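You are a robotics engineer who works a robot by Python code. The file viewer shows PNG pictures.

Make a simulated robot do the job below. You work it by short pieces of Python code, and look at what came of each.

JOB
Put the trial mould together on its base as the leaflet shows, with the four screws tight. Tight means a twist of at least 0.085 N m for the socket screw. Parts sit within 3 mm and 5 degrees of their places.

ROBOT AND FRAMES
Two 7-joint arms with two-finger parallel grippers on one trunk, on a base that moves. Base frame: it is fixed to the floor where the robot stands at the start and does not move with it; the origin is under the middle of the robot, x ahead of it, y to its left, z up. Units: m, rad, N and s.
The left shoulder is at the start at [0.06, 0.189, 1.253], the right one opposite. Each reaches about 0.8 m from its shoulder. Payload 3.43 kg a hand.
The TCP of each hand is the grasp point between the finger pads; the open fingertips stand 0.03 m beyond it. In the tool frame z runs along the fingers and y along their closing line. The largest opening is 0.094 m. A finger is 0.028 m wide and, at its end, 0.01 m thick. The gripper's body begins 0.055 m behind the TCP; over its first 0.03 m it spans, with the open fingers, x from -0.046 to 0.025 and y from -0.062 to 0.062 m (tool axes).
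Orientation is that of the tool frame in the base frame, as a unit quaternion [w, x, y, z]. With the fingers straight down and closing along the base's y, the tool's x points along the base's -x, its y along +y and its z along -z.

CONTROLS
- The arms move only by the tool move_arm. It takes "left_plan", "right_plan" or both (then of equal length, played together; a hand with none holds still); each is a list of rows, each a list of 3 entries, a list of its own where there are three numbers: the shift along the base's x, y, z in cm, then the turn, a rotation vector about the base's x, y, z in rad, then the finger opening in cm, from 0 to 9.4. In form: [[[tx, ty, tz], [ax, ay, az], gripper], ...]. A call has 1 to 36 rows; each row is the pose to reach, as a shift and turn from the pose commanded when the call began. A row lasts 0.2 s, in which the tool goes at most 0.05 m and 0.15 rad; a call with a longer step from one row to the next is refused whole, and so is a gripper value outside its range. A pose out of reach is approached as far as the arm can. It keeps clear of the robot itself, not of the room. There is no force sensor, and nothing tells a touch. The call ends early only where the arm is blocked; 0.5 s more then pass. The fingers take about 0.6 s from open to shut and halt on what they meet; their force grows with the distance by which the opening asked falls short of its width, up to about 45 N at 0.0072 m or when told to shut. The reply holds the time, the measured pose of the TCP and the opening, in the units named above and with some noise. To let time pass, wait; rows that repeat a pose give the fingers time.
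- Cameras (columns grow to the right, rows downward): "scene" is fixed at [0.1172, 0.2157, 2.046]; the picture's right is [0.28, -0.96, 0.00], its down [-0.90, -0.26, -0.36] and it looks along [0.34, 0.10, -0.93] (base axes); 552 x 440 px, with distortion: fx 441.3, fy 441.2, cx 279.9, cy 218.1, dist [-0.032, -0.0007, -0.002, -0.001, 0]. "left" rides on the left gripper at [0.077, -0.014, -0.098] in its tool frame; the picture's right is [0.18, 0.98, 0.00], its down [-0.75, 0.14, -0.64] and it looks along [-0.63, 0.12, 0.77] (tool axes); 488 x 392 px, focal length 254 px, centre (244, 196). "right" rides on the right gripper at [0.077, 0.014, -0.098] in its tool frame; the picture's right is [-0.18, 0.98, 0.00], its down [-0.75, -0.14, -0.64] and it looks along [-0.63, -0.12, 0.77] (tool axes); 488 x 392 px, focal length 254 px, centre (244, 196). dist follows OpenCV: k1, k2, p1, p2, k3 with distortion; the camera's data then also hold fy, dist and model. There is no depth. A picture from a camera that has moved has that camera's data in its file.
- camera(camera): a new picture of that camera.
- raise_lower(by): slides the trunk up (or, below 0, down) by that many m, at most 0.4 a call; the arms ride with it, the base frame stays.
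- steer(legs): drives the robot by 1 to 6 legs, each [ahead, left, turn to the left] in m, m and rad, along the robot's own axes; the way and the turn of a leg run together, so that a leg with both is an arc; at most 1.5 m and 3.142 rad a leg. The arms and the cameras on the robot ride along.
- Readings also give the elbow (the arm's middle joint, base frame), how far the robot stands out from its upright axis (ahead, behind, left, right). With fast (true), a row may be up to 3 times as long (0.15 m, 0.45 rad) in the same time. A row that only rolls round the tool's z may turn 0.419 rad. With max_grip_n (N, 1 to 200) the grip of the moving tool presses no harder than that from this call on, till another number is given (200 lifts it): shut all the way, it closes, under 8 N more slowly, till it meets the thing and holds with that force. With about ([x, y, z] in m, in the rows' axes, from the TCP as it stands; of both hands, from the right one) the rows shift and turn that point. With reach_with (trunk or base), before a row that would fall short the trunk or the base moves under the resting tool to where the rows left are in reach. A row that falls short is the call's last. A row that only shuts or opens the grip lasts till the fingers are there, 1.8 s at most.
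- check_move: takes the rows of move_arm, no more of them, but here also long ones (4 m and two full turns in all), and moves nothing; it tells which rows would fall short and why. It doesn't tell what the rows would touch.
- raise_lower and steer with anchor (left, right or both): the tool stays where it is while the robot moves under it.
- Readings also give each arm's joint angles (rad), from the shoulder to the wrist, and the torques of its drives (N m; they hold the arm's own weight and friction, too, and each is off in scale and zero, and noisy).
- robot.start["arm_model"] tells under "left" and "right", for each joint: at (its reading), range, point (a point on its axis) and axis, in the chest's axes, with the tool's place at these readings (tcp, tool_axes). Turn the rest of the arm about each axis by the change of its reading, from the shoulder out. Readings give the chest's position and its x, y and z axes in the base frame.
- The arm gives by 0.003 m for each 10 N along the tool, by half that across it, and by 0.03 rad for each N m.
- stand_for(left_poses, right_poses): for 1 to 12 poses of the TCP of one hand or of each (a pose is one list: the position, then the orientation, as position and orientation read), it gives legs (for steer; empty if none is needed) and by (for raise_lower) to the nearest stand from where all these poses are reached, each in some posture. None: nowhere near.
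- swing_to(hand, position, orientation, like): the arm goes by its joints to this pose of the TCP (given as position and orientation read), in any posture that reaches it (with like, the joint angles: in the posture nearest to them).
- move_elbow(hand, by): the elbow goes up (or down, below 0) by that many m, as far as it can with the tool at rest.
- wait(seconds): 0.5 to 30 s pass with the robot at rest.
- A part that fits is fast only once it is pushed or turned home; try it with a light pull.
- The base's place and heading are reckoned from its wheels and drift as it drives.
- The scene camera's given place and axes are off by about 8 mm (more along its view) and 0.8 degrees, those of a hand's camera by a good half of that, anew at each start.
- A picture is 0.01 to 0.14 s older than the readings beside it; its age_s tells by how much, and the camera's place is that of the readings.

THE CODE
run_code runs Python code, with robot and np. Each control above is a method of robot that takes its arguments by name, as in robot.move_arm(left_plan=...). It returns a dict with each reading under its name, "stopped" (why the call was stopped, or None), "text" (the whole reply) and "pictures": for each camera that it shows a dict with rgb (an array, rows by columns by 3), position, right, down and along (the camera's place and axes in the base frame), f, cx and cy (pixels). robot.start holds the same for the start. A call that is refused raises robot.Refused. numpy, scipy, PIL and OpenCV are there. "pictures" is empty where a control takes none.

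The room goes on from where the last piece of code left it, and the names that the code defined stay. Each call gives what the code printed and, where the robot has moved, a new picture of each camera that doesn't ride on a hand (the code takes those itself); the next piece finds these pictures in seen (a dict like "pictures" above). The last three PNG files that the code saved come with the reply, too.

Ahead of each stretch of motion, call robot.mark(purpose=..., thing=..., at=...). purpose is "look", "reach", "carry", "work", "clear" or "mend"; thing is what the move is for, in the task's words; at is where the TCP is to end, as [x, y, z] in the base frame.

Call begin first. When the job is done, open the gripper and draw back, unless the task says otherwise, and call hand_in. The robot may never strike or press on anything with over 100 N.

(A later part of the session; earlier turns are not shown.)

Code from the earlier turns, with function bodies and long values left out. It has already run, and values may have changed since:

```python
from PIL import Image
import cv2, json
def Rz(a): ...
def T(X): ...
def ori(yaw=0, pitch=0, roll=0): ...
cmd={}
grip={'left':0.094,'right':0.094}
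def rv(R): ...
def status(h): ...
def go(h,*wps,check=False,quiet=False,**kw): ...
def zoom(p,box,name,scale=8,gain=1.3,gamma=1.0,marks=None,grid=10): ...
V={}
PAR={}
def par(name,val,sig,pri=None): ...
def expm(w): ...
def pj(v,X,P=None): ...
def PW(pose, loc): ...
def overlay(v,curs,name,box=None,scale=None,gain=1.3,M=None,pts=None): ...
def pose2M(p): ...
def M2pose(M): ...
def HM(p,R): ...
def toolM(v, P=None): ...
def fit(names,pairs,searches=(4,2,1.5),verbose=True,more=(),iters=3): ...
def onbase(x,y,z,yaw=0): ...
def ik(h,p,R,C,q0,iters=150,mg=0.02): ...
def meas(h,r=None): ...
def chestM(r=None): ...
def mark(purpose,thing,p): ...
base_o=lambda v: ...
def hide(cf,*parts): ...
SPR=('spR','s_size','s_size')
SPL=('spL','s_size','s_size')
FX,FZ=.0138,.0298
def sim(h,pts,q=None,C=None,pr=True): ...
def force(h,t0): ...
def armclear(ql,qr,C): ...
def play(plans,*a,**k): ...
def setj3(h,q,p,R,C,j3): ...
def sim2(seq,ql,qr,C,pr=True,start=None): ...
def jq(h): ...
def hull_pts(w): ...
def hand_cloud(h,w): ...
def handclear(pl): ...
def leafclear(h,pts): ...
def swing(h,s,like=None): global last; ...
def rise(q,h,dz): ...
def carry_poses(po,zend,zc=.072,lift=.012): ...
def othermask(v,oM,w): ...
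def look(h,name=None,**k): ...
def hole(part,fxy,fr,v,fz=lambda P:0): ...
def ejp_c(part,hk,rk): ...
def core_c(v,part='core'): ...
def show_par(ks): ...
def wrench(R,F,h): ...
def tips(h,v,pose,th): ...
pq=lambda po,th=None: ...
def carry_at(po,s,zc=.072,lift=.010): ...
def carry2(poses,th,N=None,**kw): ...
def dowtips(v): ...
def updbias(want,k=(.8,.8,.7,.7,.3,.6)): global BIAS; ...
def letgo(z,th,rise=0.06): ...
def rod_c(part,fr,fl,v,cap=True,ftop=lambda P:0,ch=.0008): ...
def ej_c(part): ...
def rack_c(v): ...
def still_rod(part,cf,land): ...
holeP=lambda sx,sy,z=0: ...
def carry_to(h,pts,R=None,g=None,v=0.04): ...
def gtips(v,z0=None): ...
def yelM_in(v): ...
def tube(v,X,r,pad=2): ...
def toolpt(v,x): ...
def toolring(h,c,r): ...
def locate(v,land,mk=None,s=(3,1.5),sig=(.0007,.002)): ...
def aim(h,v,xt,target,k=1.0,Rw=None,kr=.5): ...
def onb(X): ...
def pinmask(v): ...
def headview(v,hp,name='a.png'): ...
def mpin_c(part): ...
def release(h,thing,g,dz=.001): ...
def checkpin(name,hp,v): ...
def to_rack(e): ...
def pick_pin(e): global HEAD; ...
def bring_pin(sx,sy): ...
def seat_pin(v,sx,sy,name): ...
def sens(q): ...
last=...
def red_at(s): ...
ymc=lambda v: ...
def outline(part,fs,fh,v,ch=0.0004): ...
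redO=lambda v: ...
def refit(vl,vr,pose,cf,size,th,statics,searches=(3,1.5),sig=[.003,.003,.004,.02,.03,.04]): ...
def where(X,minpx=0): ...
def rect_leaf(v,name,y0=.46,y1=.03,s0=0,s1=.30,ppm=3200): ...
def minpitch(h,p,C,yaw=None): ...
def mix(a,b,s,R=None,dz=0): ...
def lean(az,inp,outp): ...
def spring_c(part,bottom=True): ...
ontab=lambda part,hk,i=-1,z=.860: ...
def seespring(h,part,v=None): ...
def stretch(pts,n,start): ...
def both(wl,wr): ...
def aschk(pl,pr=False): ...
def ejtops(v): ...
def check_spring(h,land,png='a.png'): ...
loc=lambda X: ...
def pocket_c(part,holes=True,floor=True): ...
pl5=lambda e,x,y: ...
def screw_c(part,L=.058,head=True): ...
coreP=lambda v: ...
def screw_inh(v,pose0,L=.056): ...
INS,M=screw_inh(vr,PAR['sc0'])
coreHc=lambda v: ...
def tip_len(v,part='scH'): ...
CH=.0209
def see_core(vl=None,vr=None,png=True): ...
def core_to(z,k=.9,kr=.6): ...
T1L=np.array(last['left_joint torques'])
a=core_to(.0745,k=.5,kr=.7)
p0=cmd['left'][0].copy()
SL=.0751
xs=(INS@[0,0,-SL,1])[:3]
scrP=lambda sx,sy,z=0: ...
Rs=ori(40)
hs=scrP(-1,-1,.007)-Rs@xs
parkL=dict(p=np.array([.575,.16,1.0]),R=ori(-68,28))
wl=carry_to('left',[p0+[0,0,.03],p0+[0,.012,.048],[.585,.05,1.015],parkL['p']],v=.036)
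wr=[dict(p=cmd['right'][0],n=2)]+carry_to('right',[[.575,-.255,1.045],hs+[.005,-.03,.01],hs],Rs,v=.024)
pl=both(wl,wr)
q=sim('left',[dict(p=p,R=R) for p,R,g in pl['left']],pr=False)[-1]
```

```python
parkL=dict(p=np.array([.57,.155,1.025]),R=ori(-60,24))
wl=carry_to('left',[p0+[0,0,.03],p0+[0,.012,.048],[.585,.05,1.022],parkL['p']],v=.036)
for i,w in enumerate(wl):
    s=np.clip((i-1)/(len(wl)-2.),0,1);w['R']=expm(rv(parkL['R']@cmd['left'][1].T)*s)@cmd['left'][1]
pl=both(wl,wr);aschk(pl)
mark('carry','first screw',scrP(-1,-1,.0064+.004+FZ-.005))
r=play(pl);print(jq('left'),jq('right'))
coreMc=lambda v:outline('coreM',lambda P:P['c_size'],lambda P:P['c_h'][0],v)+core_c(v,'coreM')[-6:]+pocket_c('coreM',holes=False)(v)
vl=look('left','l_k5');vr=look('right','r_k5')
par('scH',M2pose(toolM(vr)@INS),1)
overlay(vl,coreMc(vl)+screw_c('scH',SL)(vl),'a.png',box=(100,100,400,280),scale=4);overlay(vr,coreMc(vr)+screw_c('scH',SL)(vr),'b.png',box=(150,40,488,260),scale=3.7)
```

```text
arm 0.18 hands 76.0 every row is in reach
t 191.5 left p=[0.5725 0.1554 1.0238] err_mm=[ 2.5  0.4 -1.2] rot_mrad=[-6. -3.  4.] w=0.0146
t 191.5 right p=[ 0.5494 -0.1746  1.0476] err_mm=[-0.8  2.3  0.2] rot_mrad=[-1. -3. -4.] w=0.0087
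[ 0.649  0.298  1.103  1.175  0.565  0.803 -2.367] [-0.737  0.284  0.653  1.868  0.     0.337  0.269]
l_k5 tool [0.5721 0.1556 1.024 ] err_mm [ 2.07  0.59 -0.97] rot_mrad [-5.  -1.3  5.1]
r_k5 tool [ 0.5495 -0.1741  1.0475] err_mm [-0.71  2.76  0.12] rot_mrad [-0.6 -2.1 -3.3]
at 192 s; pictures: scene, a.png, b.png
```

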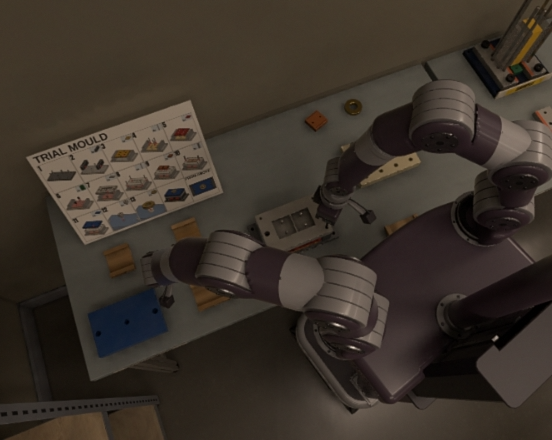

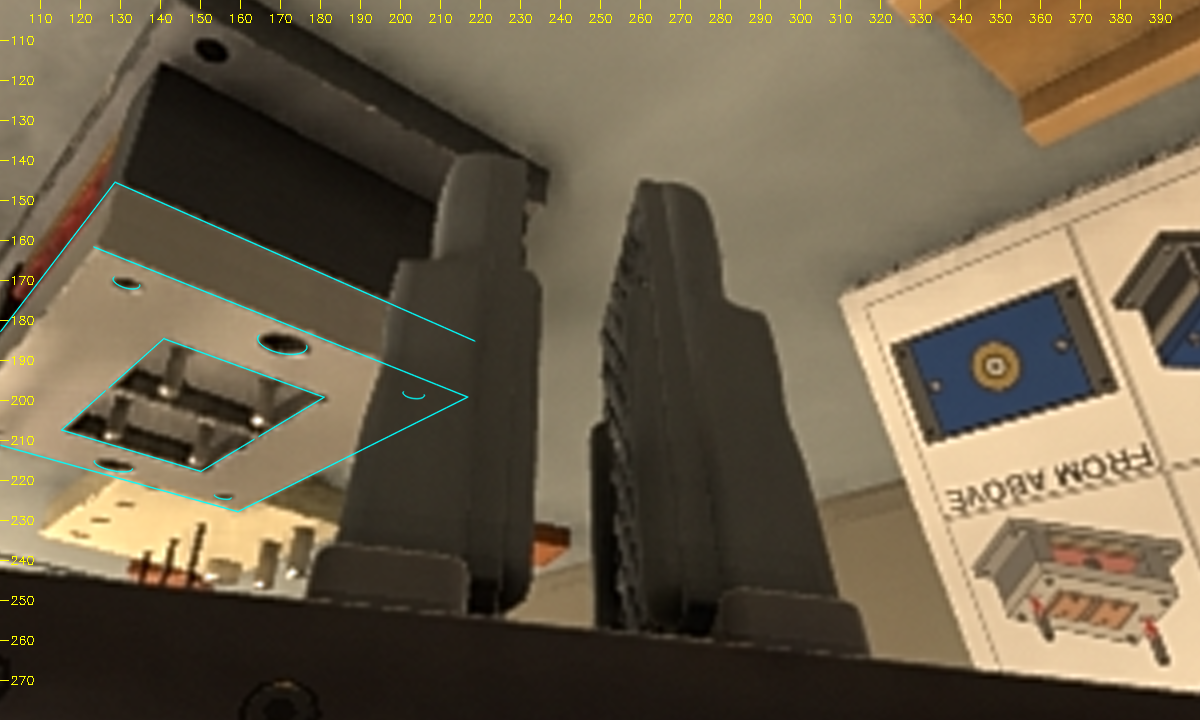

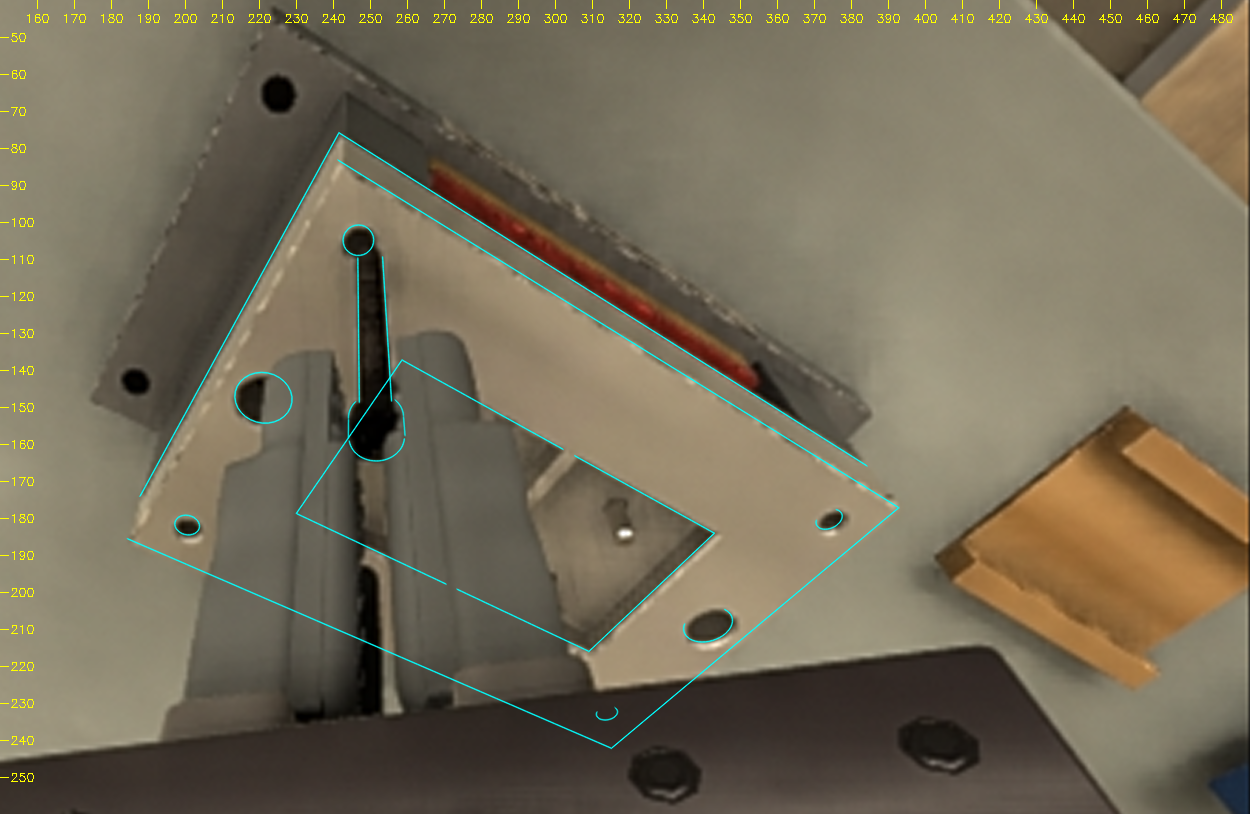

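```python
COREM=(('coreM','c_size','c_h'),)
baseO2=hide(lambda v:outline('base',lambda P:P['b_size'],lambda P:P['b_h'][0],v)+base_o(v)[-4:],SPL,SPR,*COREM)
def scrmask(v,A,L=SL,r=5):
    m=np.zeros(V[v]['rgb'].shape[:2],np.uint8);u=pj(v,[(A@[0,0,0,1])[:3],(A@[0,0,-L,1])[:3]]).round().astype(int);cv2.line(m,tuple(map(int,u[0])),tuple(map(int,u[1])),1,2*r);return m
LC=[coreMc,baseO2]
A=toolM(vr)@INS
M=locate(vr,LC,scrmask(vr,A));Ml=locate(vl,LC,scrmask(vl,A,r=3))
A=toolM(vr)@INS;par('scH',M2pose(A),1)
print('tip - hole',np.round((toolpt(vr,xs)-scrP(-1,-1))*1000,2),PAR['vw_'+vr]*1000,PAR['vw_'+vl]*1000)
a=overlay(vl,coreMc(vl)+screw_c('scH',SL)(vl),None,box=(65,185,115,245),scale=12,gain=1.5,pts=toolpt(vr,xs));b=overlay(vr,coreMc(vr)+screw_c('scH',SL)(vr),None,box=(225,85,275,145),scale=12,pts=toolpt(vr,xs))
Image.fromarray(np.hstack([a,b])).save('a.png')
```

```text
tip - hole [-0.64  2.15  6.96] [-0.2433 -0.149  -0.1027 -1.0855  0.0548 -2.5448] [-0.2781 -0.6971 -0.1525 -0.9692  0.3739 -0.5107]
at 192 s; pictures: a.png
```

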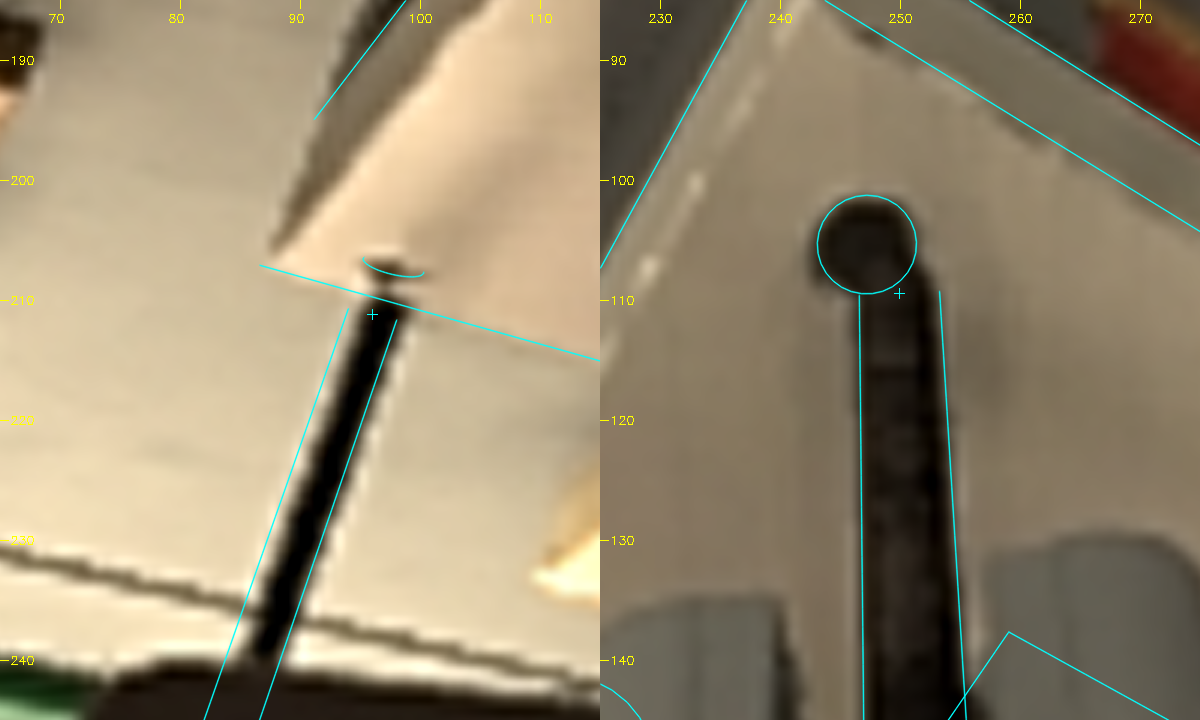

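```python
xs=xs+[0,-.0002,0]
T0R=np.array(last['right_joint torques'])
a=aim('right',vr,xs,scrP(-1,-1,.002),1.0,Rs)
go('right',dict(**a,n=2),dict(p=a['p']+[0,0,-.003],n=1),dict(p=a['p']+[0,0,-.010],n=1))
def see_screw(hole,L,png='a.png',box=(215,90,285,180)):
    v=look('right');A=toolM(v)@INS;M=locate(v,LC,scrmask(v,A));A=toolM(v)@INS;par('scH',M2pose(A),1)
    print('tip - hole',np.round((toolpt(v,xs)-scrP(*hole))*1000,2),'head - hole',np.round((A[:3,3]-scrP(*hole))*1000,2),'force',force('right',T0R),'tq7',last['right_joint torques'][6])
    if png: overlay(v,coreMc(v)+screw_c('scH',L)(v),png,box=box,gain=1.8)
    return v
vr=see_screw((-1,-1),.065)
```

```text
t 192.7 right p=[ 0.5498 -0.1781  1.0319] err_mm=[-1.   0.8 -0.5] rot_mrad=[-3. -2. -7.] w=0.0087
r136 tool [ 0.5493 -0.1772  1.0317] err_mm [-1.55  1.73 -0.75] rot_mrad [-3.9 -1.1 -6.4]
tip - hole [-0.44 -0.4  -8.16] head - hole [-0.07  0.16 66.93] force [-0.8  0.4 -0.2] tq7 0.1
at 193 s; pictures: scene, a.png
```

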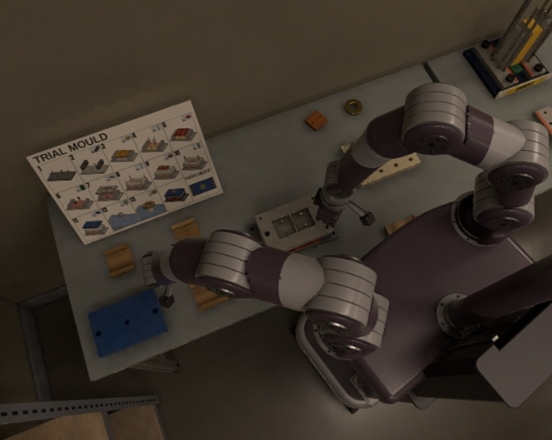

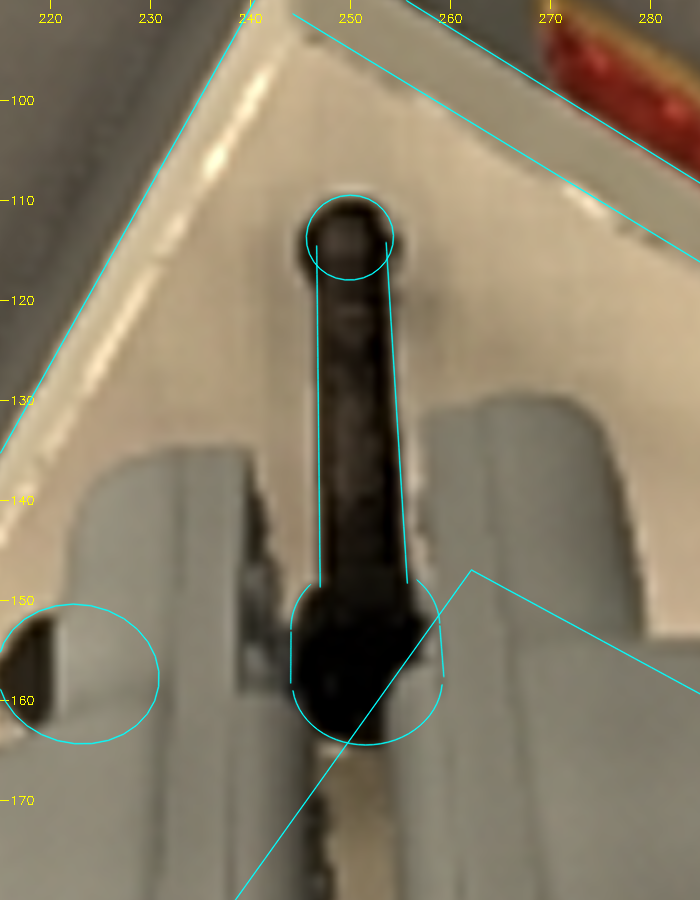

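```python
a=aim('right',vr,xs,scrP(-1,-1,-.018),.7,Rs)
go('right',dict(**a,n=1),dict(p=a['p']+[0,0,-.008],n=1),dict(p=a['p']+[0,0,-.034],n=2),dict(p=a['p']+[0,0,-.042],n=1))
vr=see_screw((-1,-1),.015,png=None);z1=toolM(vr)[2,3]
go('right',dict(p=cmd['right'][0]+[0,0,-.0065],n=2))
vr=see_screw((-1,-1),.009)
print((toolM(vr)[2,3]-z1)*1000)
```

```text
t 194.2 right p=[ 0.55   -0.1777  0.9822] err_mm=[-1.1  1.1  1.6] rot_mrad=[-5. -0.  0.] w=0.0087
r137 tool [ 0.5494 -0.1772  0.9819] err_mm [-1.7   1.53  1.32] rot_mrad [-4.2 -1.7  0.8]
tip - hole [ -0.3   -1.15 -58.38] head - hole [ 0.13 -0.71 16.72] force [-1.  -0.5  1.2] tq7 0.09
t 194.7 right p=[ 0.5499 -0.1768  0.9778] err_mm=[-1.3  2.   3.7] rot_mrad=[-5. -0.  0.] w=0.0087
r138 tool [ 0.5496 -0.1766  0.9771] err_mm [-1.53  2.17  2.98] rot_mrad [-5.5  0.3  0. ]
tip - hole [ -0.22  -0.76 -62.95] head - hole [ 0.28 -0.17 12.14] force [ 0.7  0.3 -7.8] tq7 0.02
-4.572544784670507
at 195 s; pictures: scene, a.png
```

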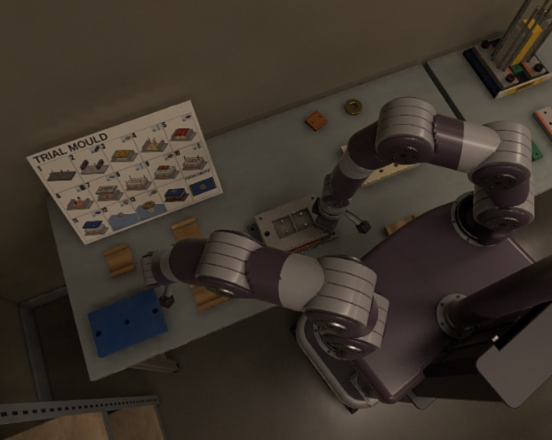

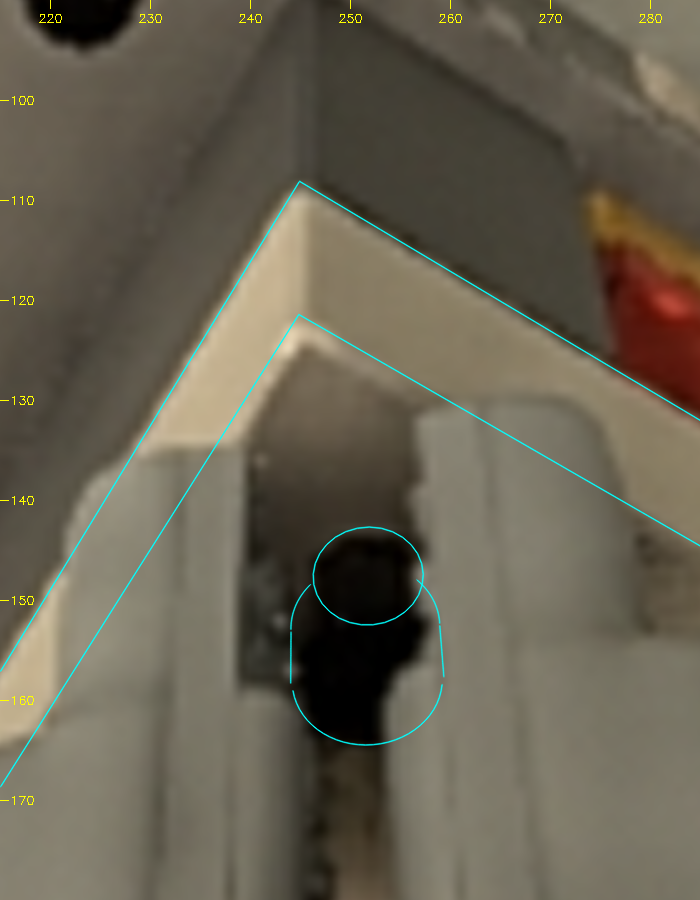

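```python
def roll_rows(h,ang,dz=0,g=None,step=.41,p=None):
    """ang>0: clockwise seen from above"""
    p0,R0=cmd[h];n=int(np.ceil(abs(ang)/step));return [(p0+np.array([0,0,dz])*i/n,R0@Rz(ang*i/n),grip[h] if g is None else g) for i in range(1,n+1)]
j7=jq('right')[6];print(j7)
mark('work','first screw',cmd['right'][0]+[0,0,-.003])
r=play({'right':roll_rows('right',2.85-j7)})
print(jq('right'),last['right_joint torques'])
vr=see_screw((-1,-1),.009)
```

```text
0.253
t 196.8 right p=[ 0.5513 -0.1771  0.9771] err_mm=[0.2 1.7 3. ] rot_mrad=[-2. -6.  1.] w=0.0087
[-0.73   0.508  0.682  1.796  0.007  0.152  2.843] [0.31, -8.29, -5.83, -1.65, 0.01, 0.33, 0.02]
r139 tool [ 0.5509 -0.1762  0.9771] err_mm [-0.27  2.62  2.98] rot_mrad [-0.9 -4.7  1.2]
tip - hole [ -0.07   0.93 -63.36] head - hole [-0.34  0.24 11.74] force [-1.6 -0.9 -3.8] tq7 0.02
at 197 s; pictures: scene, a.png
```

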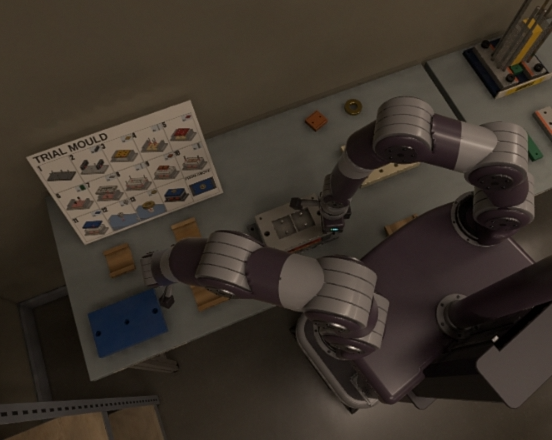

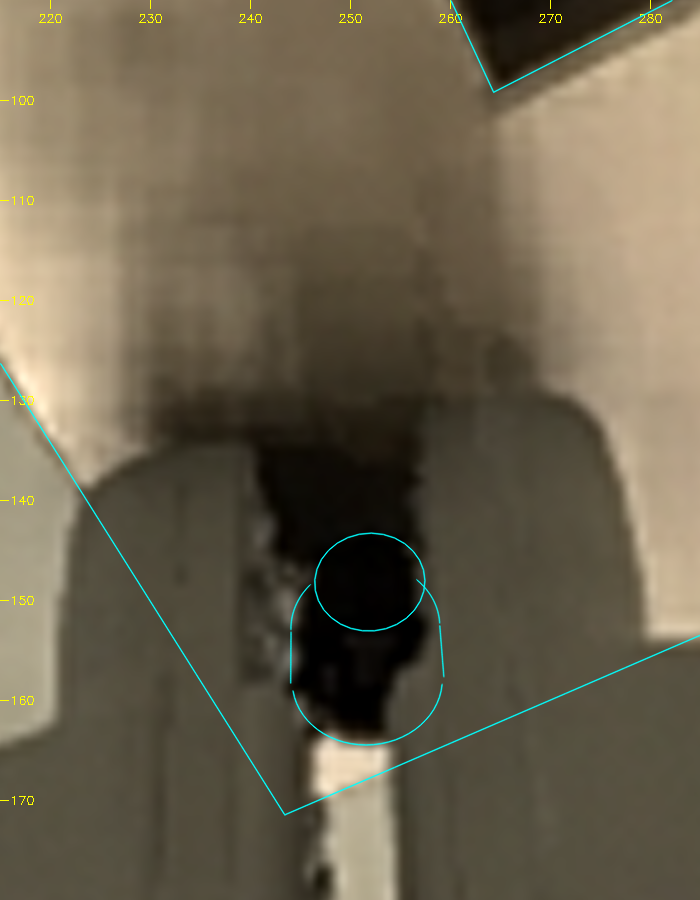

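```python
JM=2.86;GO=.0145
def head_fit(v,hole,h0,land=None):
    """head top above the core, the screw's axis being held near the hole's"""
    P0=scrP(*hole,h0);locate(v,LC,scrmask(v,HM(P0,np.eye(3)),h0,r=11))
    par('scH',[*P0,0,0,0],[.0003,.0003,.003,1e-5,1e-4,1e-4]);M=fit(['scH'],[(v,screw_c('scH',.001))],(2,1.2),verbose=False)
    A=np.linalg.inv(toolM(v))@pose2M(PAR['scH']);print('  head - hole',np.round((PAR['scH'][:3]-scrP(*hole))*1000,2),'in tool',np.round(A[:3,3]*1000,2),'n',sum(len(m['t']) for m in M))
    return PAR['scH'][2]-PAR['coreM'][2],A[:3,3],M
p0,R0=cmd['right']
pts=[(p0+[0,0,.0012],R0,GO)];cmd0=cmd['right'];cmd['right']=(pts[0][0],R0);pts+=roll_rows('right',-JM-jq('right')[6],g=GO);cmd['right']=cmd0
r=play({'right':pts},max_grip_n=200);print(jq('right'),last['right_joint torques'])
vr=look('right');hh,xt,M=head_fit(vr,(-1,-1),.0117)
a=overlay(vr,screw_c('scH',.001)(vr),None,box=(225,120,280,180),scale=12,gain=2.2,M=M)
vl=look('left');locate(vl,LC);b=overlay(vl,screw_c('scH',.001)(vl),None,box=(70,180,125,240),scale=12,gain=1.5)
Image.fromarray(np.hstack([a,b])).save('a.png')
```

```text
t 200.2 right p=[ 0.551  -0.1781  0.976 ] err_mm=[-0.1  0.7  0.7] rot_mrad=[-3.  4.  3.] w=0.0145
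[-0.726  0.469  0.747  1.752  0.03   0.175 -2.89 ] [0.62, -10.41, -7.05, -2.48, -0.1, -0.04, 0.17]
r140 tool [ 0.5505 -0.1774  0.9756] err_mm [-0.62  1.34  0.31] rot_mrad [-2.5  2.6  4.8]
  head - hole [-0.44  0.97 11.53] in tool [ 0.35 -0.91 24.8 ] n 23
l141 tool [0.5712 0.1558 1.0247] err_mm [ 1.21  0.79 -0.32] rot_mrad [-4.4 -0.6  6.2]
at 200 s; pictures: scene, a.png
```

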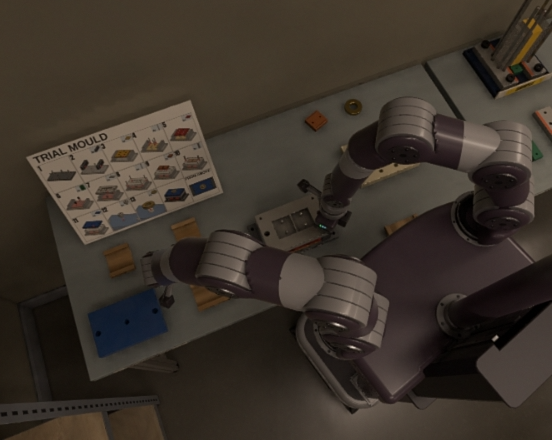

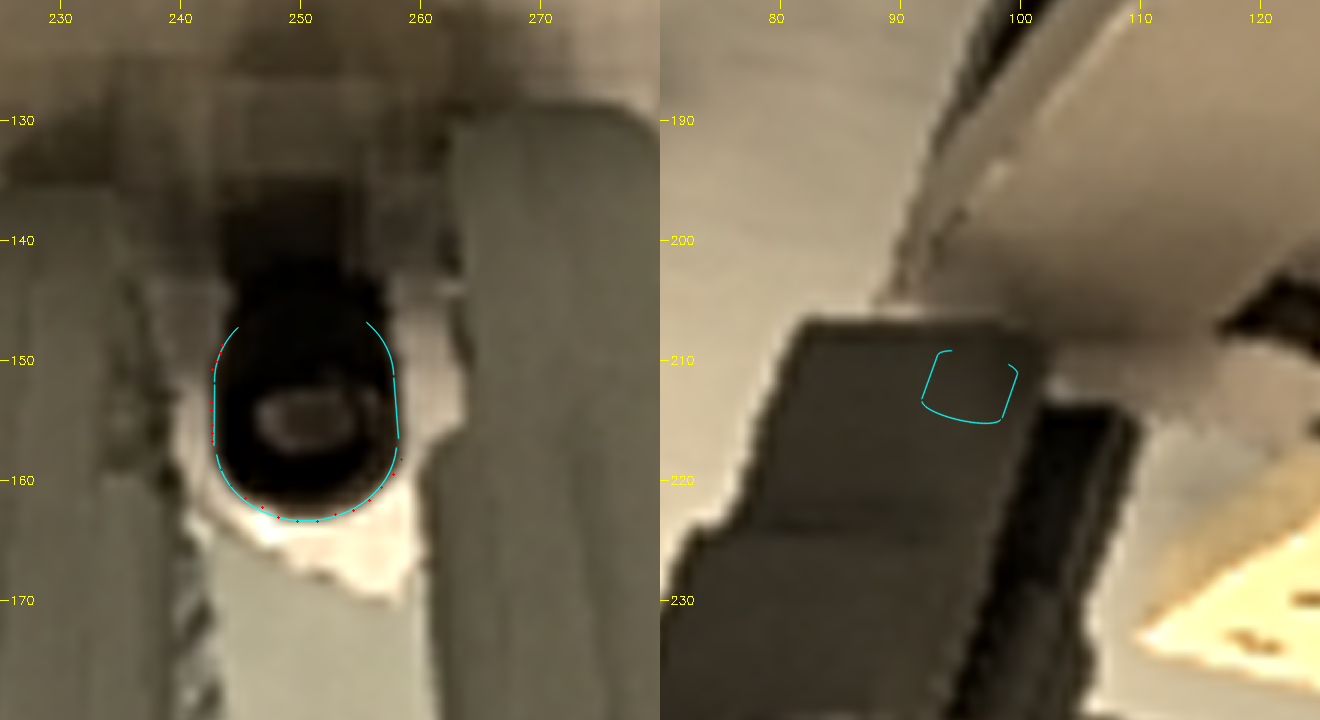

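```python
for i in range(4):
    r=robot.camera(camera='right');print(r.get('right_joint torques'),r.get('time_s'))
print(r.keys());print(r['text'][:600])
```

```text
None None
None None
None None
None None
dict_keys(['stopped', 'text', 'taken', 'pictures'])
taken
at 200 s; pictures: none, as the robot has not moved
```

```python
r=robot.check_move(right_plan=[[[0,0,0],[0,0,0],GO*100]]);print(r.keys())
GC=.0062
def fwd(ang,dz,shift=np.zeros(3),g=None,**kw):
    g=g or GC;c0=cmd['right'];pts=[(c0[0]+shift,c0[1],g)]
    if np.any(shift): pts=[(c0[0]+shift,c0[1],GO)]+pts
    cmd['right']=pts[-1][:2];pts+=roll_rows('right',ang,dz,g);cmd['right']=c0
    return play({'right':pts},quiet=True,**kw)
try:
    r=fwd(JM-jq('right')[6],-.0009)
except robot.Refused as e:
    print('refused',e)
print(last['time_s'],status('right'),jq('right'),last['right_joint torques'])
```

```text
dict_keys(['stopped', 'text', 'every row is in reach', 'pictures'])
204.0 right p=[ 0.5503 -0.1777  0.9759] err_mm=[-0.8  1.1  1.5] rot_mrad=[ 4.  2. -8.] w=0.0089 [-0.726  0.541  0.62   1.843  0.051  0.131  2.852] [0.81, -9.76, -6.23, -0.79, -0.12, 0.6, 0.08]
at 204 s; pictures: scene
```

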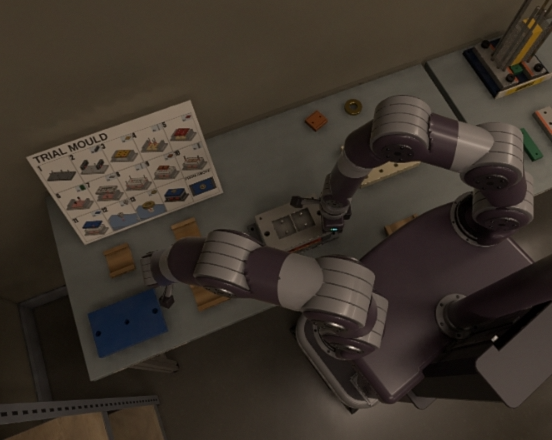

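```python
def back(ang=None,dz=0):
    c0=cmd['right'];ang=ang or -JM-jq('right')[6];pts=[(c0[0],c0[1],GO)]+roll_rows('right',ang,dz,GO)
    return play({'right':pts},quiet=True)
r=back();print(last['time_s'],status('right'),jq('right'),last['right_joint torques'])
vr=look('right');hh,xt,M=head_fit(vr,(-1,-1),.0106)
overlay(vr,screw_c('scH',.001)(vr),'a.png',box=(225,120,280,180),scale=12,gain=2.2,M=M)
```

```text
208.2 right p=[ 0.5506 -0.1779  0.9741] err_mm=[-0.6  0.9 -0.3] rot_mrad=[ 1.  4. -2.] w=0.0147 [-0.724  0.466  0.752  1.747  0.038  0.175 -2.855] [0.28, -10.12, -7.31, -2.49, -0.01, -0.03, 0.07]
r142 tool [ 0.551  -0.1779  0.9747] err_mm [-0.09  0.91  0.34] rot_mrad [ 1.1  2.2 -1.9]
  head - hole [ 0.15  0.24 11.19] in tool [ 0.53 -0.76 23.22] n 45
at 208 s; pictures: scene, a.png
```

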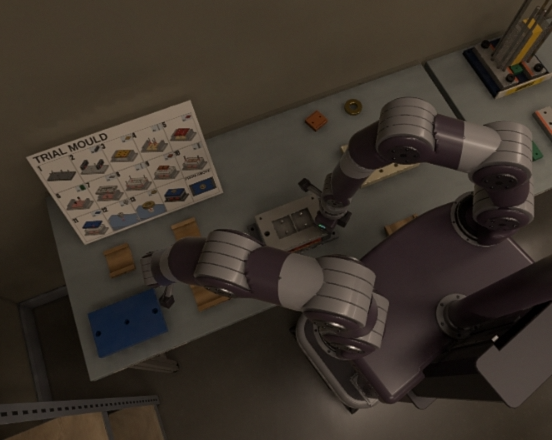

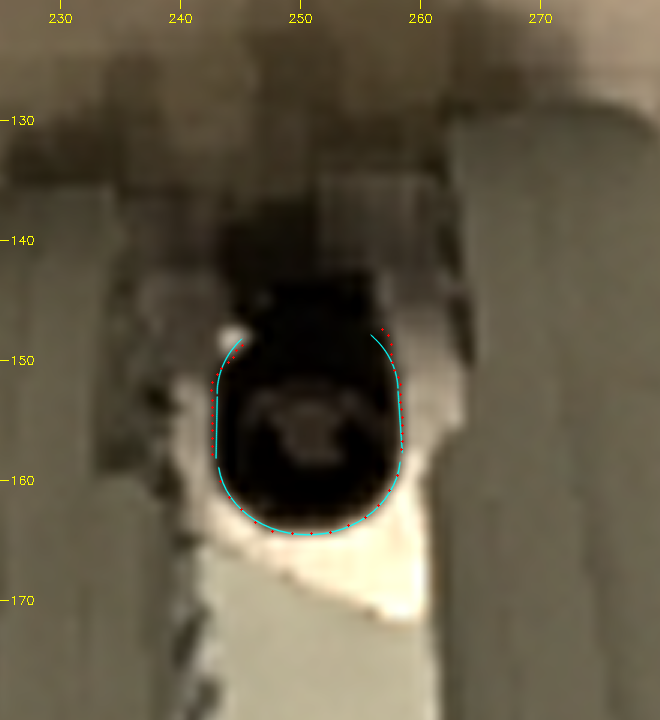

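```python
def cycle(hole,h0,dz=-.0009,**kw):
    fwd(JM-jq('right')[6],dz,**kw);tq=last['right_joint torques'][6];w=last['right_gripper_width'];z=meas('right')[0][2]
    back();v=look('right');print('  t',last['time_s'],'tq7',tq,last['right_joint torques'][6],'w',w,'tips over core',round((z-FZ-PAR['coreM'][2])*1000,1),round((toolM(v)[2,3]-FZ-PAR['coreM'][2])*1000,1))
    hh,xt,M=head_fit(v,hole,h0);return v,hh,xt,overlay(v,screw_c('scH',.001)(v),None,box=(230,125,275,180),scale=12,gain=2.2,M=M)
v1,hh,xt,a=cycle((-1,-1),.0100,dz=-.0003)
v2,hh,xt,b=cycle((-1,-1),.0092,dz=-.0007)
Image.fromarray(np.hstack([a,b])).save('a.png')
```

```text
r143 tool [ 0.5515 -0.1779  0.9738] err_mm [ 0.33  0.84 -0.24] rot_mrad [ 0.2 -0.6 -2.1]
  t 216.0 tq7 0.05 0.04 w 0.0087 tips over core 4.2 3.7
  head - hole [ 0.23  0.4  10.31] in tool [ 0.43 -1.61 22.86] n 42
r144 tool [ 0.5505 -0.177   0.9737] err_mm [-0.62  1.77  0.32] rot_mrad [ 2.7 -1.1  1.5]
  t 223.3 tq7 0.05 0.08 w 0.0084 tips over core 3.0 3.5
  head - hole [-0.09  0.28  9.13] in tool [-0.08 -0.28 23.88] n 28
at 223 s; pictures: scene, a.png
```

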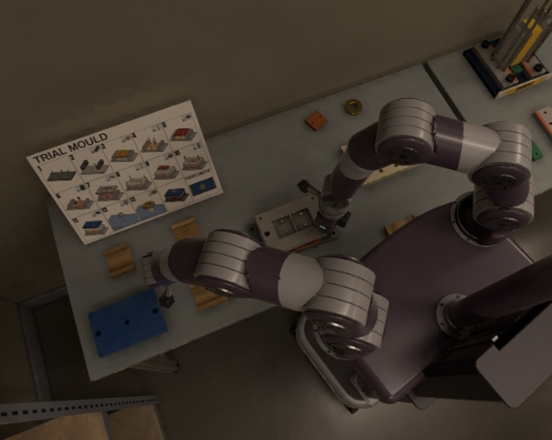

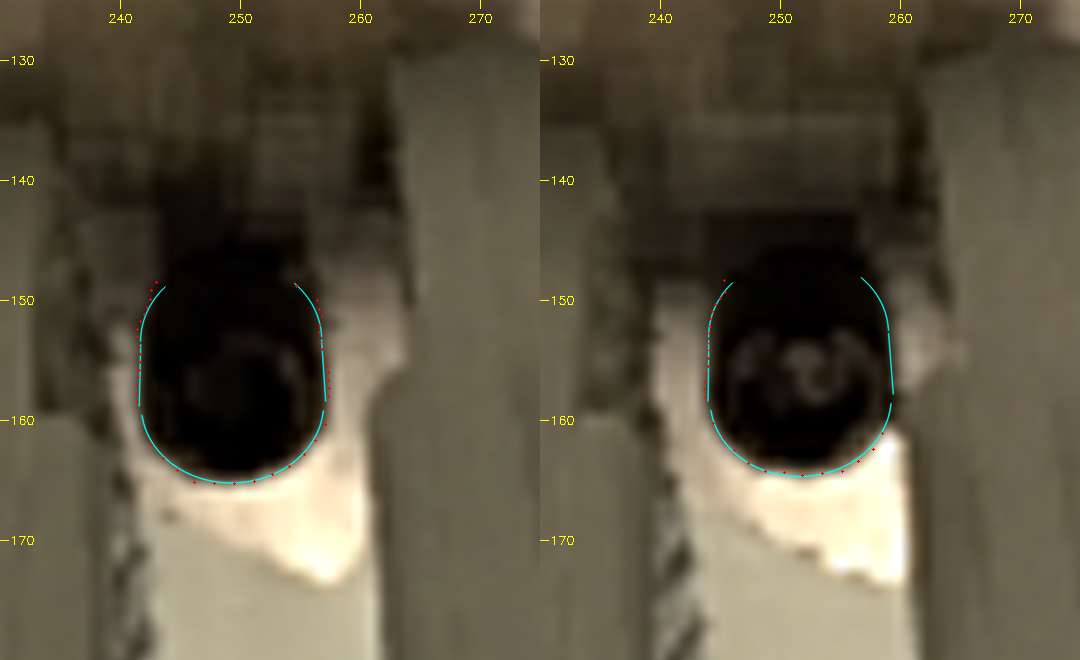

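```python
def tips_over(): return meas('right')[0][2]-FZ-PAR['coreM'][2]
def run_in(hole,h0,nmax,lim=.19,floor=.0015):
    ims=[];tov=h0-.0056
    for i in range(nmax):
        dz=-np.clip(tov-floor,0,.0009)
        fwd(JM-jq('right')[6],dz);tq=last['right_joint torques'][6]
        print('stroke',i,'t',last['time_s'],'tq7',tq,'w',last['right_gripper_width'],'tips',round(tips_over()*1000,1),'j7',jq('right')[6],last['right_joint torques'])
        if tq>lim or i==nmax-1: break
        back();v=look('right');hh,xt,M=head_fit(v,hole,h0-.0009);h0-=.0009;tov=toolM(v)[2,3]-FZ-PAR['coreM'][2]
        ims.append(overlay(v,screw_c('scH',.001)(v),None,box=(230,125,275,180),scale=9,gain=2.2,M=M))
    if ims: Image.fromarray(np.hstack(ims[-3:])).save('a.png')
    return tq
run_in((-1,-1),.0091,3)
```

```text
stroke 0 t 226.9 tq7 0.01 w 0.0087 tips 3.3 j7 2.85 [0.68, -10.13, -6.55, -1.42, -0.03, 0.54, 0.01]
r145 tool [ 0.5499 -0.1779  0.9734] err_mm [-1.26  0.83  0.96] rot_mrad [ 1.2 -0.1  0. ]
  head - hole [0.15 0.34 8.64] in tool [ 1.15 -0.68 23.84] n 41
stroke 1 t 234.3 tq7 0.06 w 0.0086 tips 2.0 j7 2.847 [0.97, -8.98, -5.9, -0.98, -0.06, 0.57, 0.06]
r146 tool [ 0.5505 -0.1779  0.9731] err_mm [-0.62  0.89  1.54] rot_mrad [2.3 1.3 1.5]
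  head - hole [0.25 0.2  7.61] in tool [ 0.64 -0.81 24.1 ] n 36
stroke 2 t 241.7 tq7 0.12 w 0.0091 tips 2.1 j7 2.841 [0.75, -10.34, -7.17, -2.46, 0.0, -0.1, 0.12]
at 242 s; pictures: scene, a.png
```

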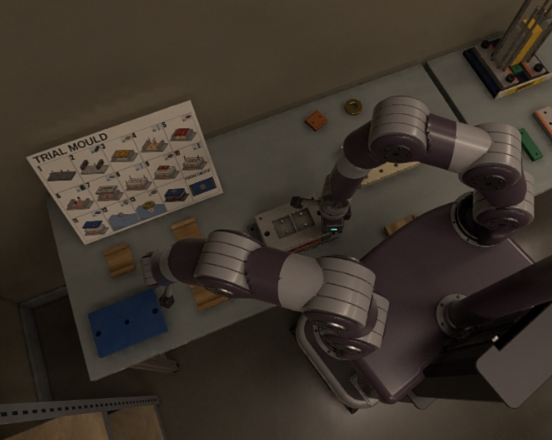

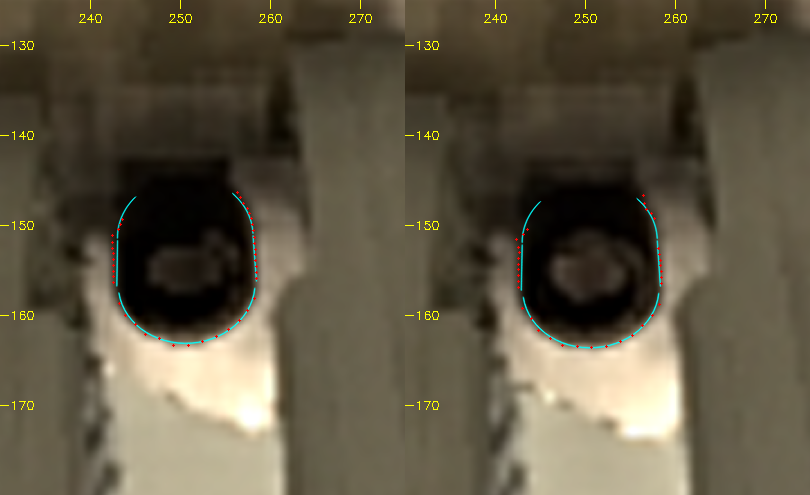

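```python
def tq_avg(n=4,h='right'):
    global last
    a=[]
    for i in range(n):
        last=robot.wait(seconds=.5);a.append(last[h+'_joint torques'][6:]+last[h+'_joint angles'][6:]+[last[h+'_gripper_width']])
    a=np.array(a);print(a.T);return a[:,0].mean()
tq_avg(5)
```

```text
[[0.01  0.03  0.04  0.07  0.08 ]
 [2.84  2.838 2.838 2.838 2.838]
 [0.009 0.009 0.009 0.009 0.009]]
at 244 s; pictures: scene
```

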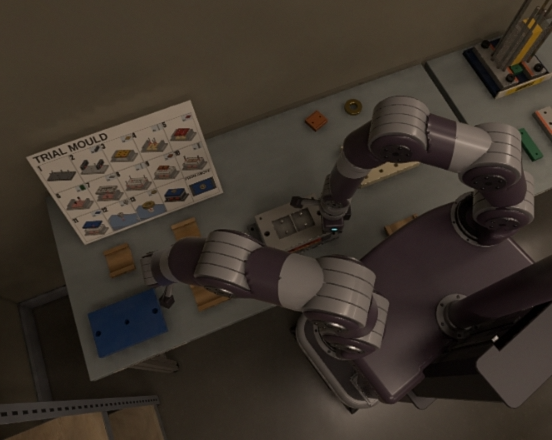

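```python
back();v=look('right');hh,xt,M=head_fit(v,(-1,-1),.0067)
overlay(v,screw_c('scH',.001)(v),'a.png',box=(230,125,275,180),scale=12,gain=2.2,M=M)
fwd(3.2,0);print(last['right_joint torques'],jq('right'),status('right'),tips_over())
```

```text
r147 tool [ 0.5511 -0.177   0.972 ] err_mm [-0.01  1.77  0.84] rot_mrad [-2.9  1.6  0.6]
  head - hole [-0.01  0.62  7.61] in tool [-0.2  -0.69 24.51] n 35
[0.73, -10.65, -6.7, -2.38, 0.06, -0.21, 0.08] [-0.731  0.536  0.674  1.789  0.005  0.143  0.403] right p=[ 0.55   -0.1776  0.9722] err_mm=[-1.1  1.2  1. ] rot_mrad=[-3. -0. -3.] w=0.0083 0.001999980577240268
at 250 s; pictures: scene, a.png
```

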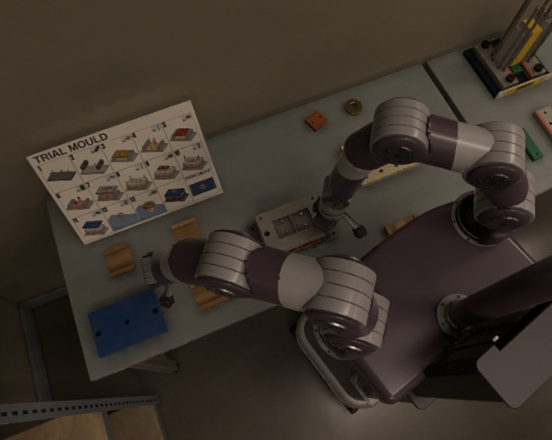

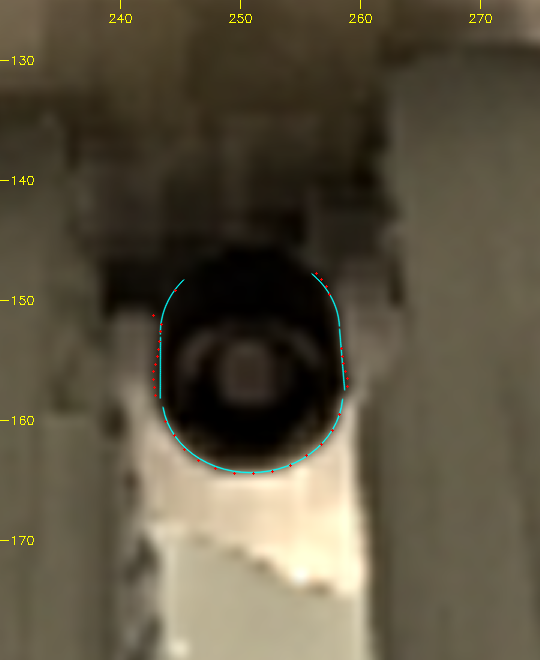

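```python
v0=look('right')
fwd(JM-jq('right')[6],0,g=.0001);print(last['right_joint torques'],jq('right'),status('right'),tips_over())
tq_avg(3)
v1=look('right')
a=zoom(V[v0],(230,125,275,180),None,12,3,.6);b=zoom(V[v1],(230,125,275,180),None,12,3,.6);Image.fromarray(np.hstack([a,b])).save('a.png')
```

```text
r148 tool [ 0.5499 -0.1777  0.9718] err_mm [-1.24  1.09  0.59] rot_mrad [-3.6 -0.5 -2.7]
[0.44, -10.97, -6.92, -2.27, -0.08, -0.08, 0.2] [-0.73   0.583  0.59   1.847 -0.002  0.122  2.862] right p=[ 0.5505 -0.1784  0.9723] err_mm=[-0.7  0.3  1.1] rot_mrad=[-5. -1. -2.] w=0.0084 0.002100850674727983
[[0.04   0.11   0.01  ]
 [2.862  2.861  2.861 ]
 [0.0084 0.0084 0.0084]]
r149 tool [ 0.5499 -0.1778  0.9722] err_mm [-1.22  0.93  1.02] rot_mrad [-5.6 -0.1 -0.8]
at 254 s; pictures: scene, a.png
```

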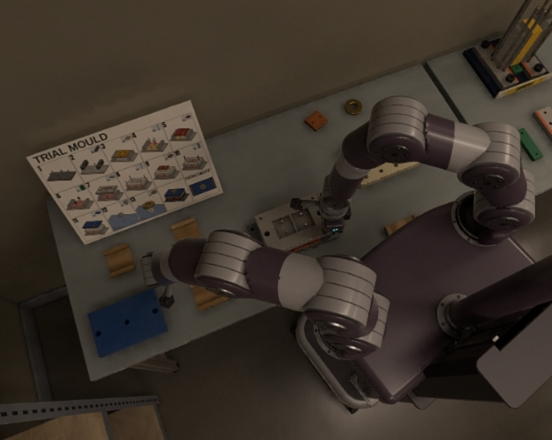

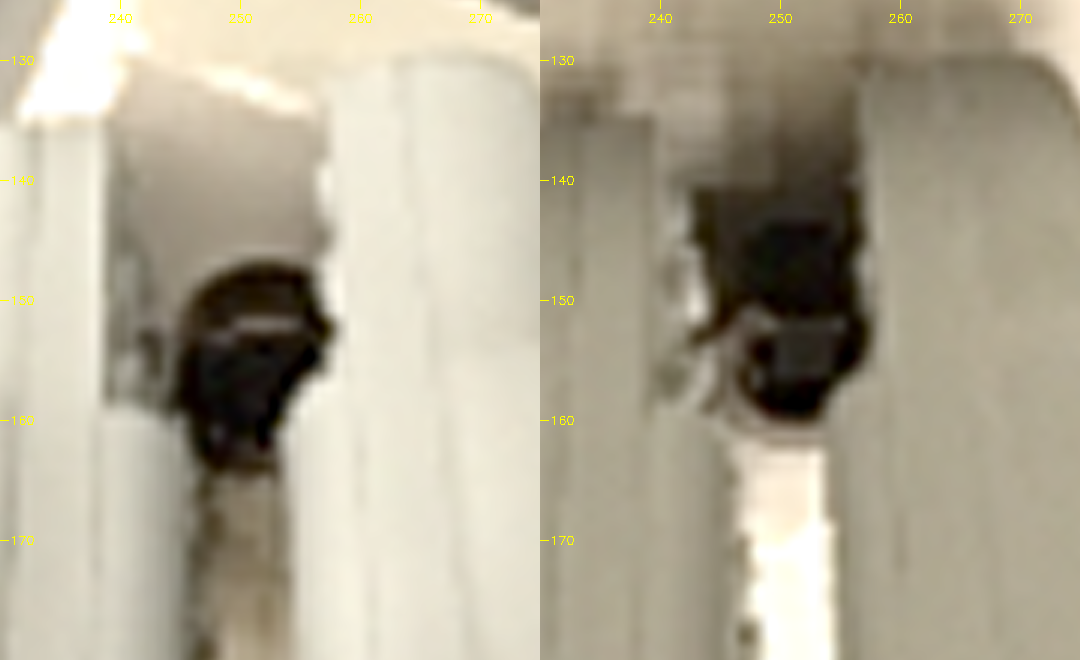

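```python
back(-.70-jq('right')[6]);print(last['right_joint torques'],jq('right'))
vl=look('left','l_h1');vr=look('right','r_h1')
hh,xt,M=head_fit(vr,(-1,-1),.007);a=overlay(vr,screw_c('scH',.001)(vr),None,box=(230,130,275,180),scale=14,gain=2,M=M)
locate(vl,LC);par('scH',[*scrP(-1,-1,.0064),0,0,0],1);b=overlay(vl,screw_c('scH',.001)(vl),None,box=(80,192,116,227),scale=20,gain=1.3)
Image.fromarray(np.hstack([a,b])).save('a.png')
```

```text
[0.49, -11.11, -6.81, -1.95, -0.08, 0.01, 0.1] [-0.728  0.55   0.609  1.845  0.016  0.14  -0.723]
l_h1 tool [0.5713 0.1559 1.0246] err_mm [ 1.27  0.93 -0.41] rot_mrad [-4.5 -0.6  6.3]
r_h1 tool [ 0.5496 -0.1774  0.9722] err_mm [-1.55  1.38  1.04] rot_mrad [-4.1  0.3  5.9]
  head - hole [-0.02 -0.04  7.3 ] in tool [-0.95 -0.09 23.8 ] n 25
at 257 s; pictures: scene, a.png
```

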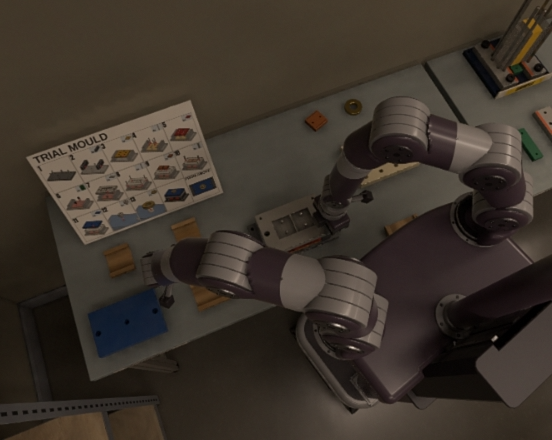

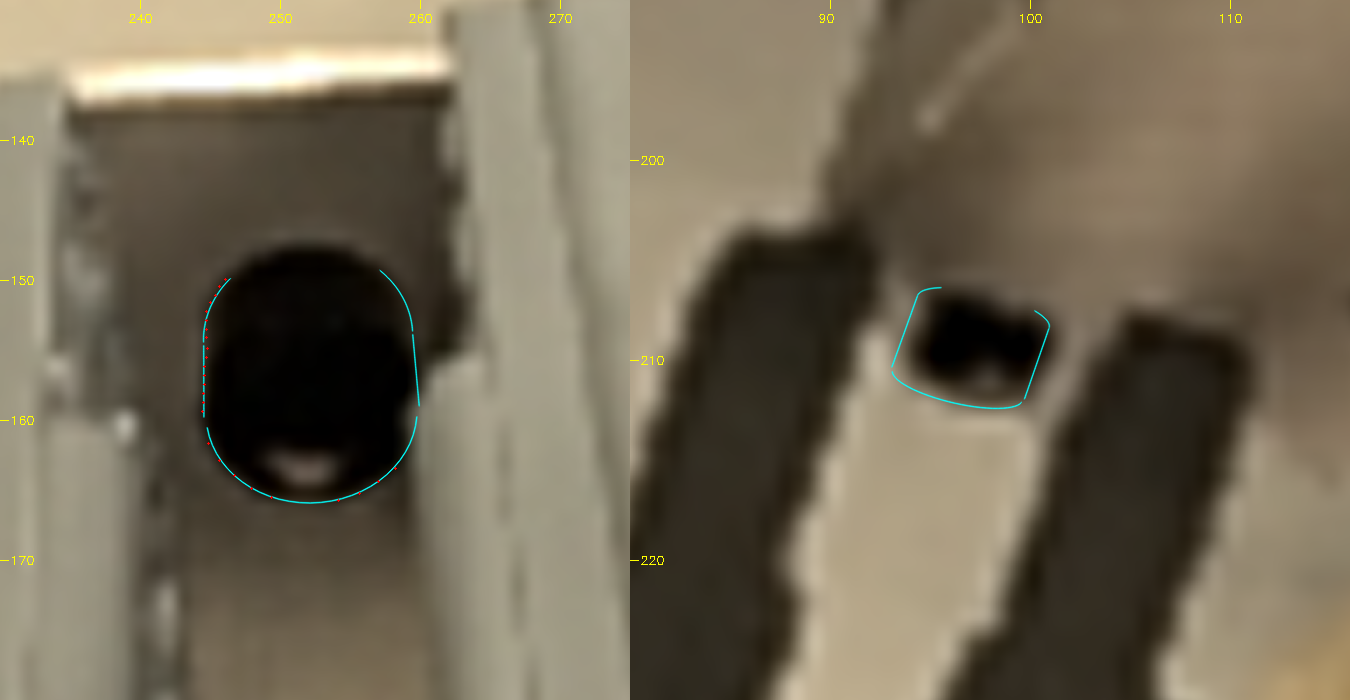

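```python
t0=last['time_s']
fwd(.8,0,g=.0001);print(last['time_s']-t0,last['right_joint torques'],jq('right')[6],status('right'))
for ang in(.4,.1):
    t0=last['time_s'];play({'right':roll_rows('right',ang)},quiet=True);print(last['time_s']-t0,last['right_joint torques'],jq('right')[6],status('right'))
```

```text
1.3999999999999773 [0.4, -10.24, -6.76, -2.02, -0.06, 0.01, 0.11] 0.079 right p=[ 0.5506 -0.1771  0.9719] err_mm=[-0.6  1.7  0.7] rot_mrad=[-3.  2. -7.] w=0.0085
0.6000000000000227 [0.9, -10.76, -6.44, -1.52, -0.08, 0.36, 0.06] 0.456 right p=[ 0.5507 -0.1768  0.972 ] err_mm=[-0.5  2.   0.8] rot_mrad=[ 3. -1. -4.] w=0.0084
0.5 [1.11, -10.28, -6.58, -1.6, -0.06, 0.49, 0.16] 0.555 right p=[ 0.5505 -0.1767  0.972 ] err_mm=[-0.6  2.1  0.8] rot_mrad=[ 0.  3. -2.] w=0.0084
at 259 s; pictures: scene
```

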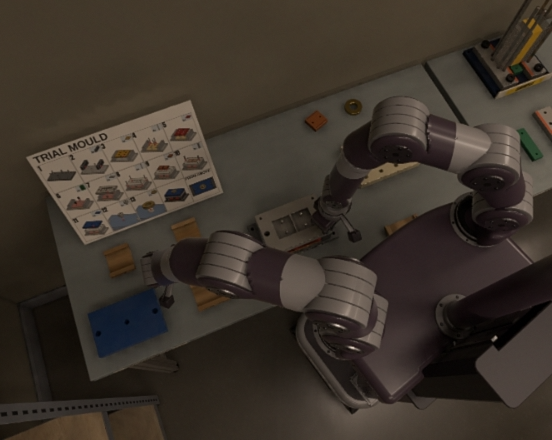

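```python
tq=np.mean([robot.wait(seconds=.5)['right_joint torques'] for i in range(2)],0);print(tq)
z0=meas('right')[0][2];v0=look('right');locate(v0,LC)
for k in range(2):
    go('right',dict(p=cmd['right'][0]+[0,0,.004],n=1));v=look('right',quiet=True);locate(v,LC)
    print('rose',(toolM(v)[2,3]-toolM(v0)[2,3])*1000,'force',force('right',tq),last['right_gripper_width'])
    if toolM(v)[2,3]-toolM(v0)[2,3]>.002: break
a=zoom(V[v0],(230,125,275,180),None,12,3,.6);b=zoom(V[v],(230,125,275,180),None,12,3,.6);Image.fromarray(np.hstack([a,b])).save('a.png')
```

```text
[  1.015 -10.56   -6.44   -1.425  -0.13    0.34    0.115]
r152 tool [ 0.5497 -0.1767  0.9717] err_mm [-1.44  2.08  0.53] rot_mrad [ 0.   3.2 -1.3]
t 260.6 right p=[ 0.5505 -0.1767  0.972 ] err_mm=[-0.6  2.1 -3.2] rot_mrad=[ 0.  3. -2.] w=0.0083
rose -0.05076677040172228 force [-1.3 -1.4 13.5] 0.0083
t 261.0 right p=[ 0.5505 -0.1767  0.9721] err_mm=[-0.6  2.1 -7.1] rot_mrad=[ 0.  3. -2.] w=0.0084
rose -0.04313622218010682 force [-1.9 -2.6 21.8] 0.0084
at 261 s; pictures: scene, a.png
```

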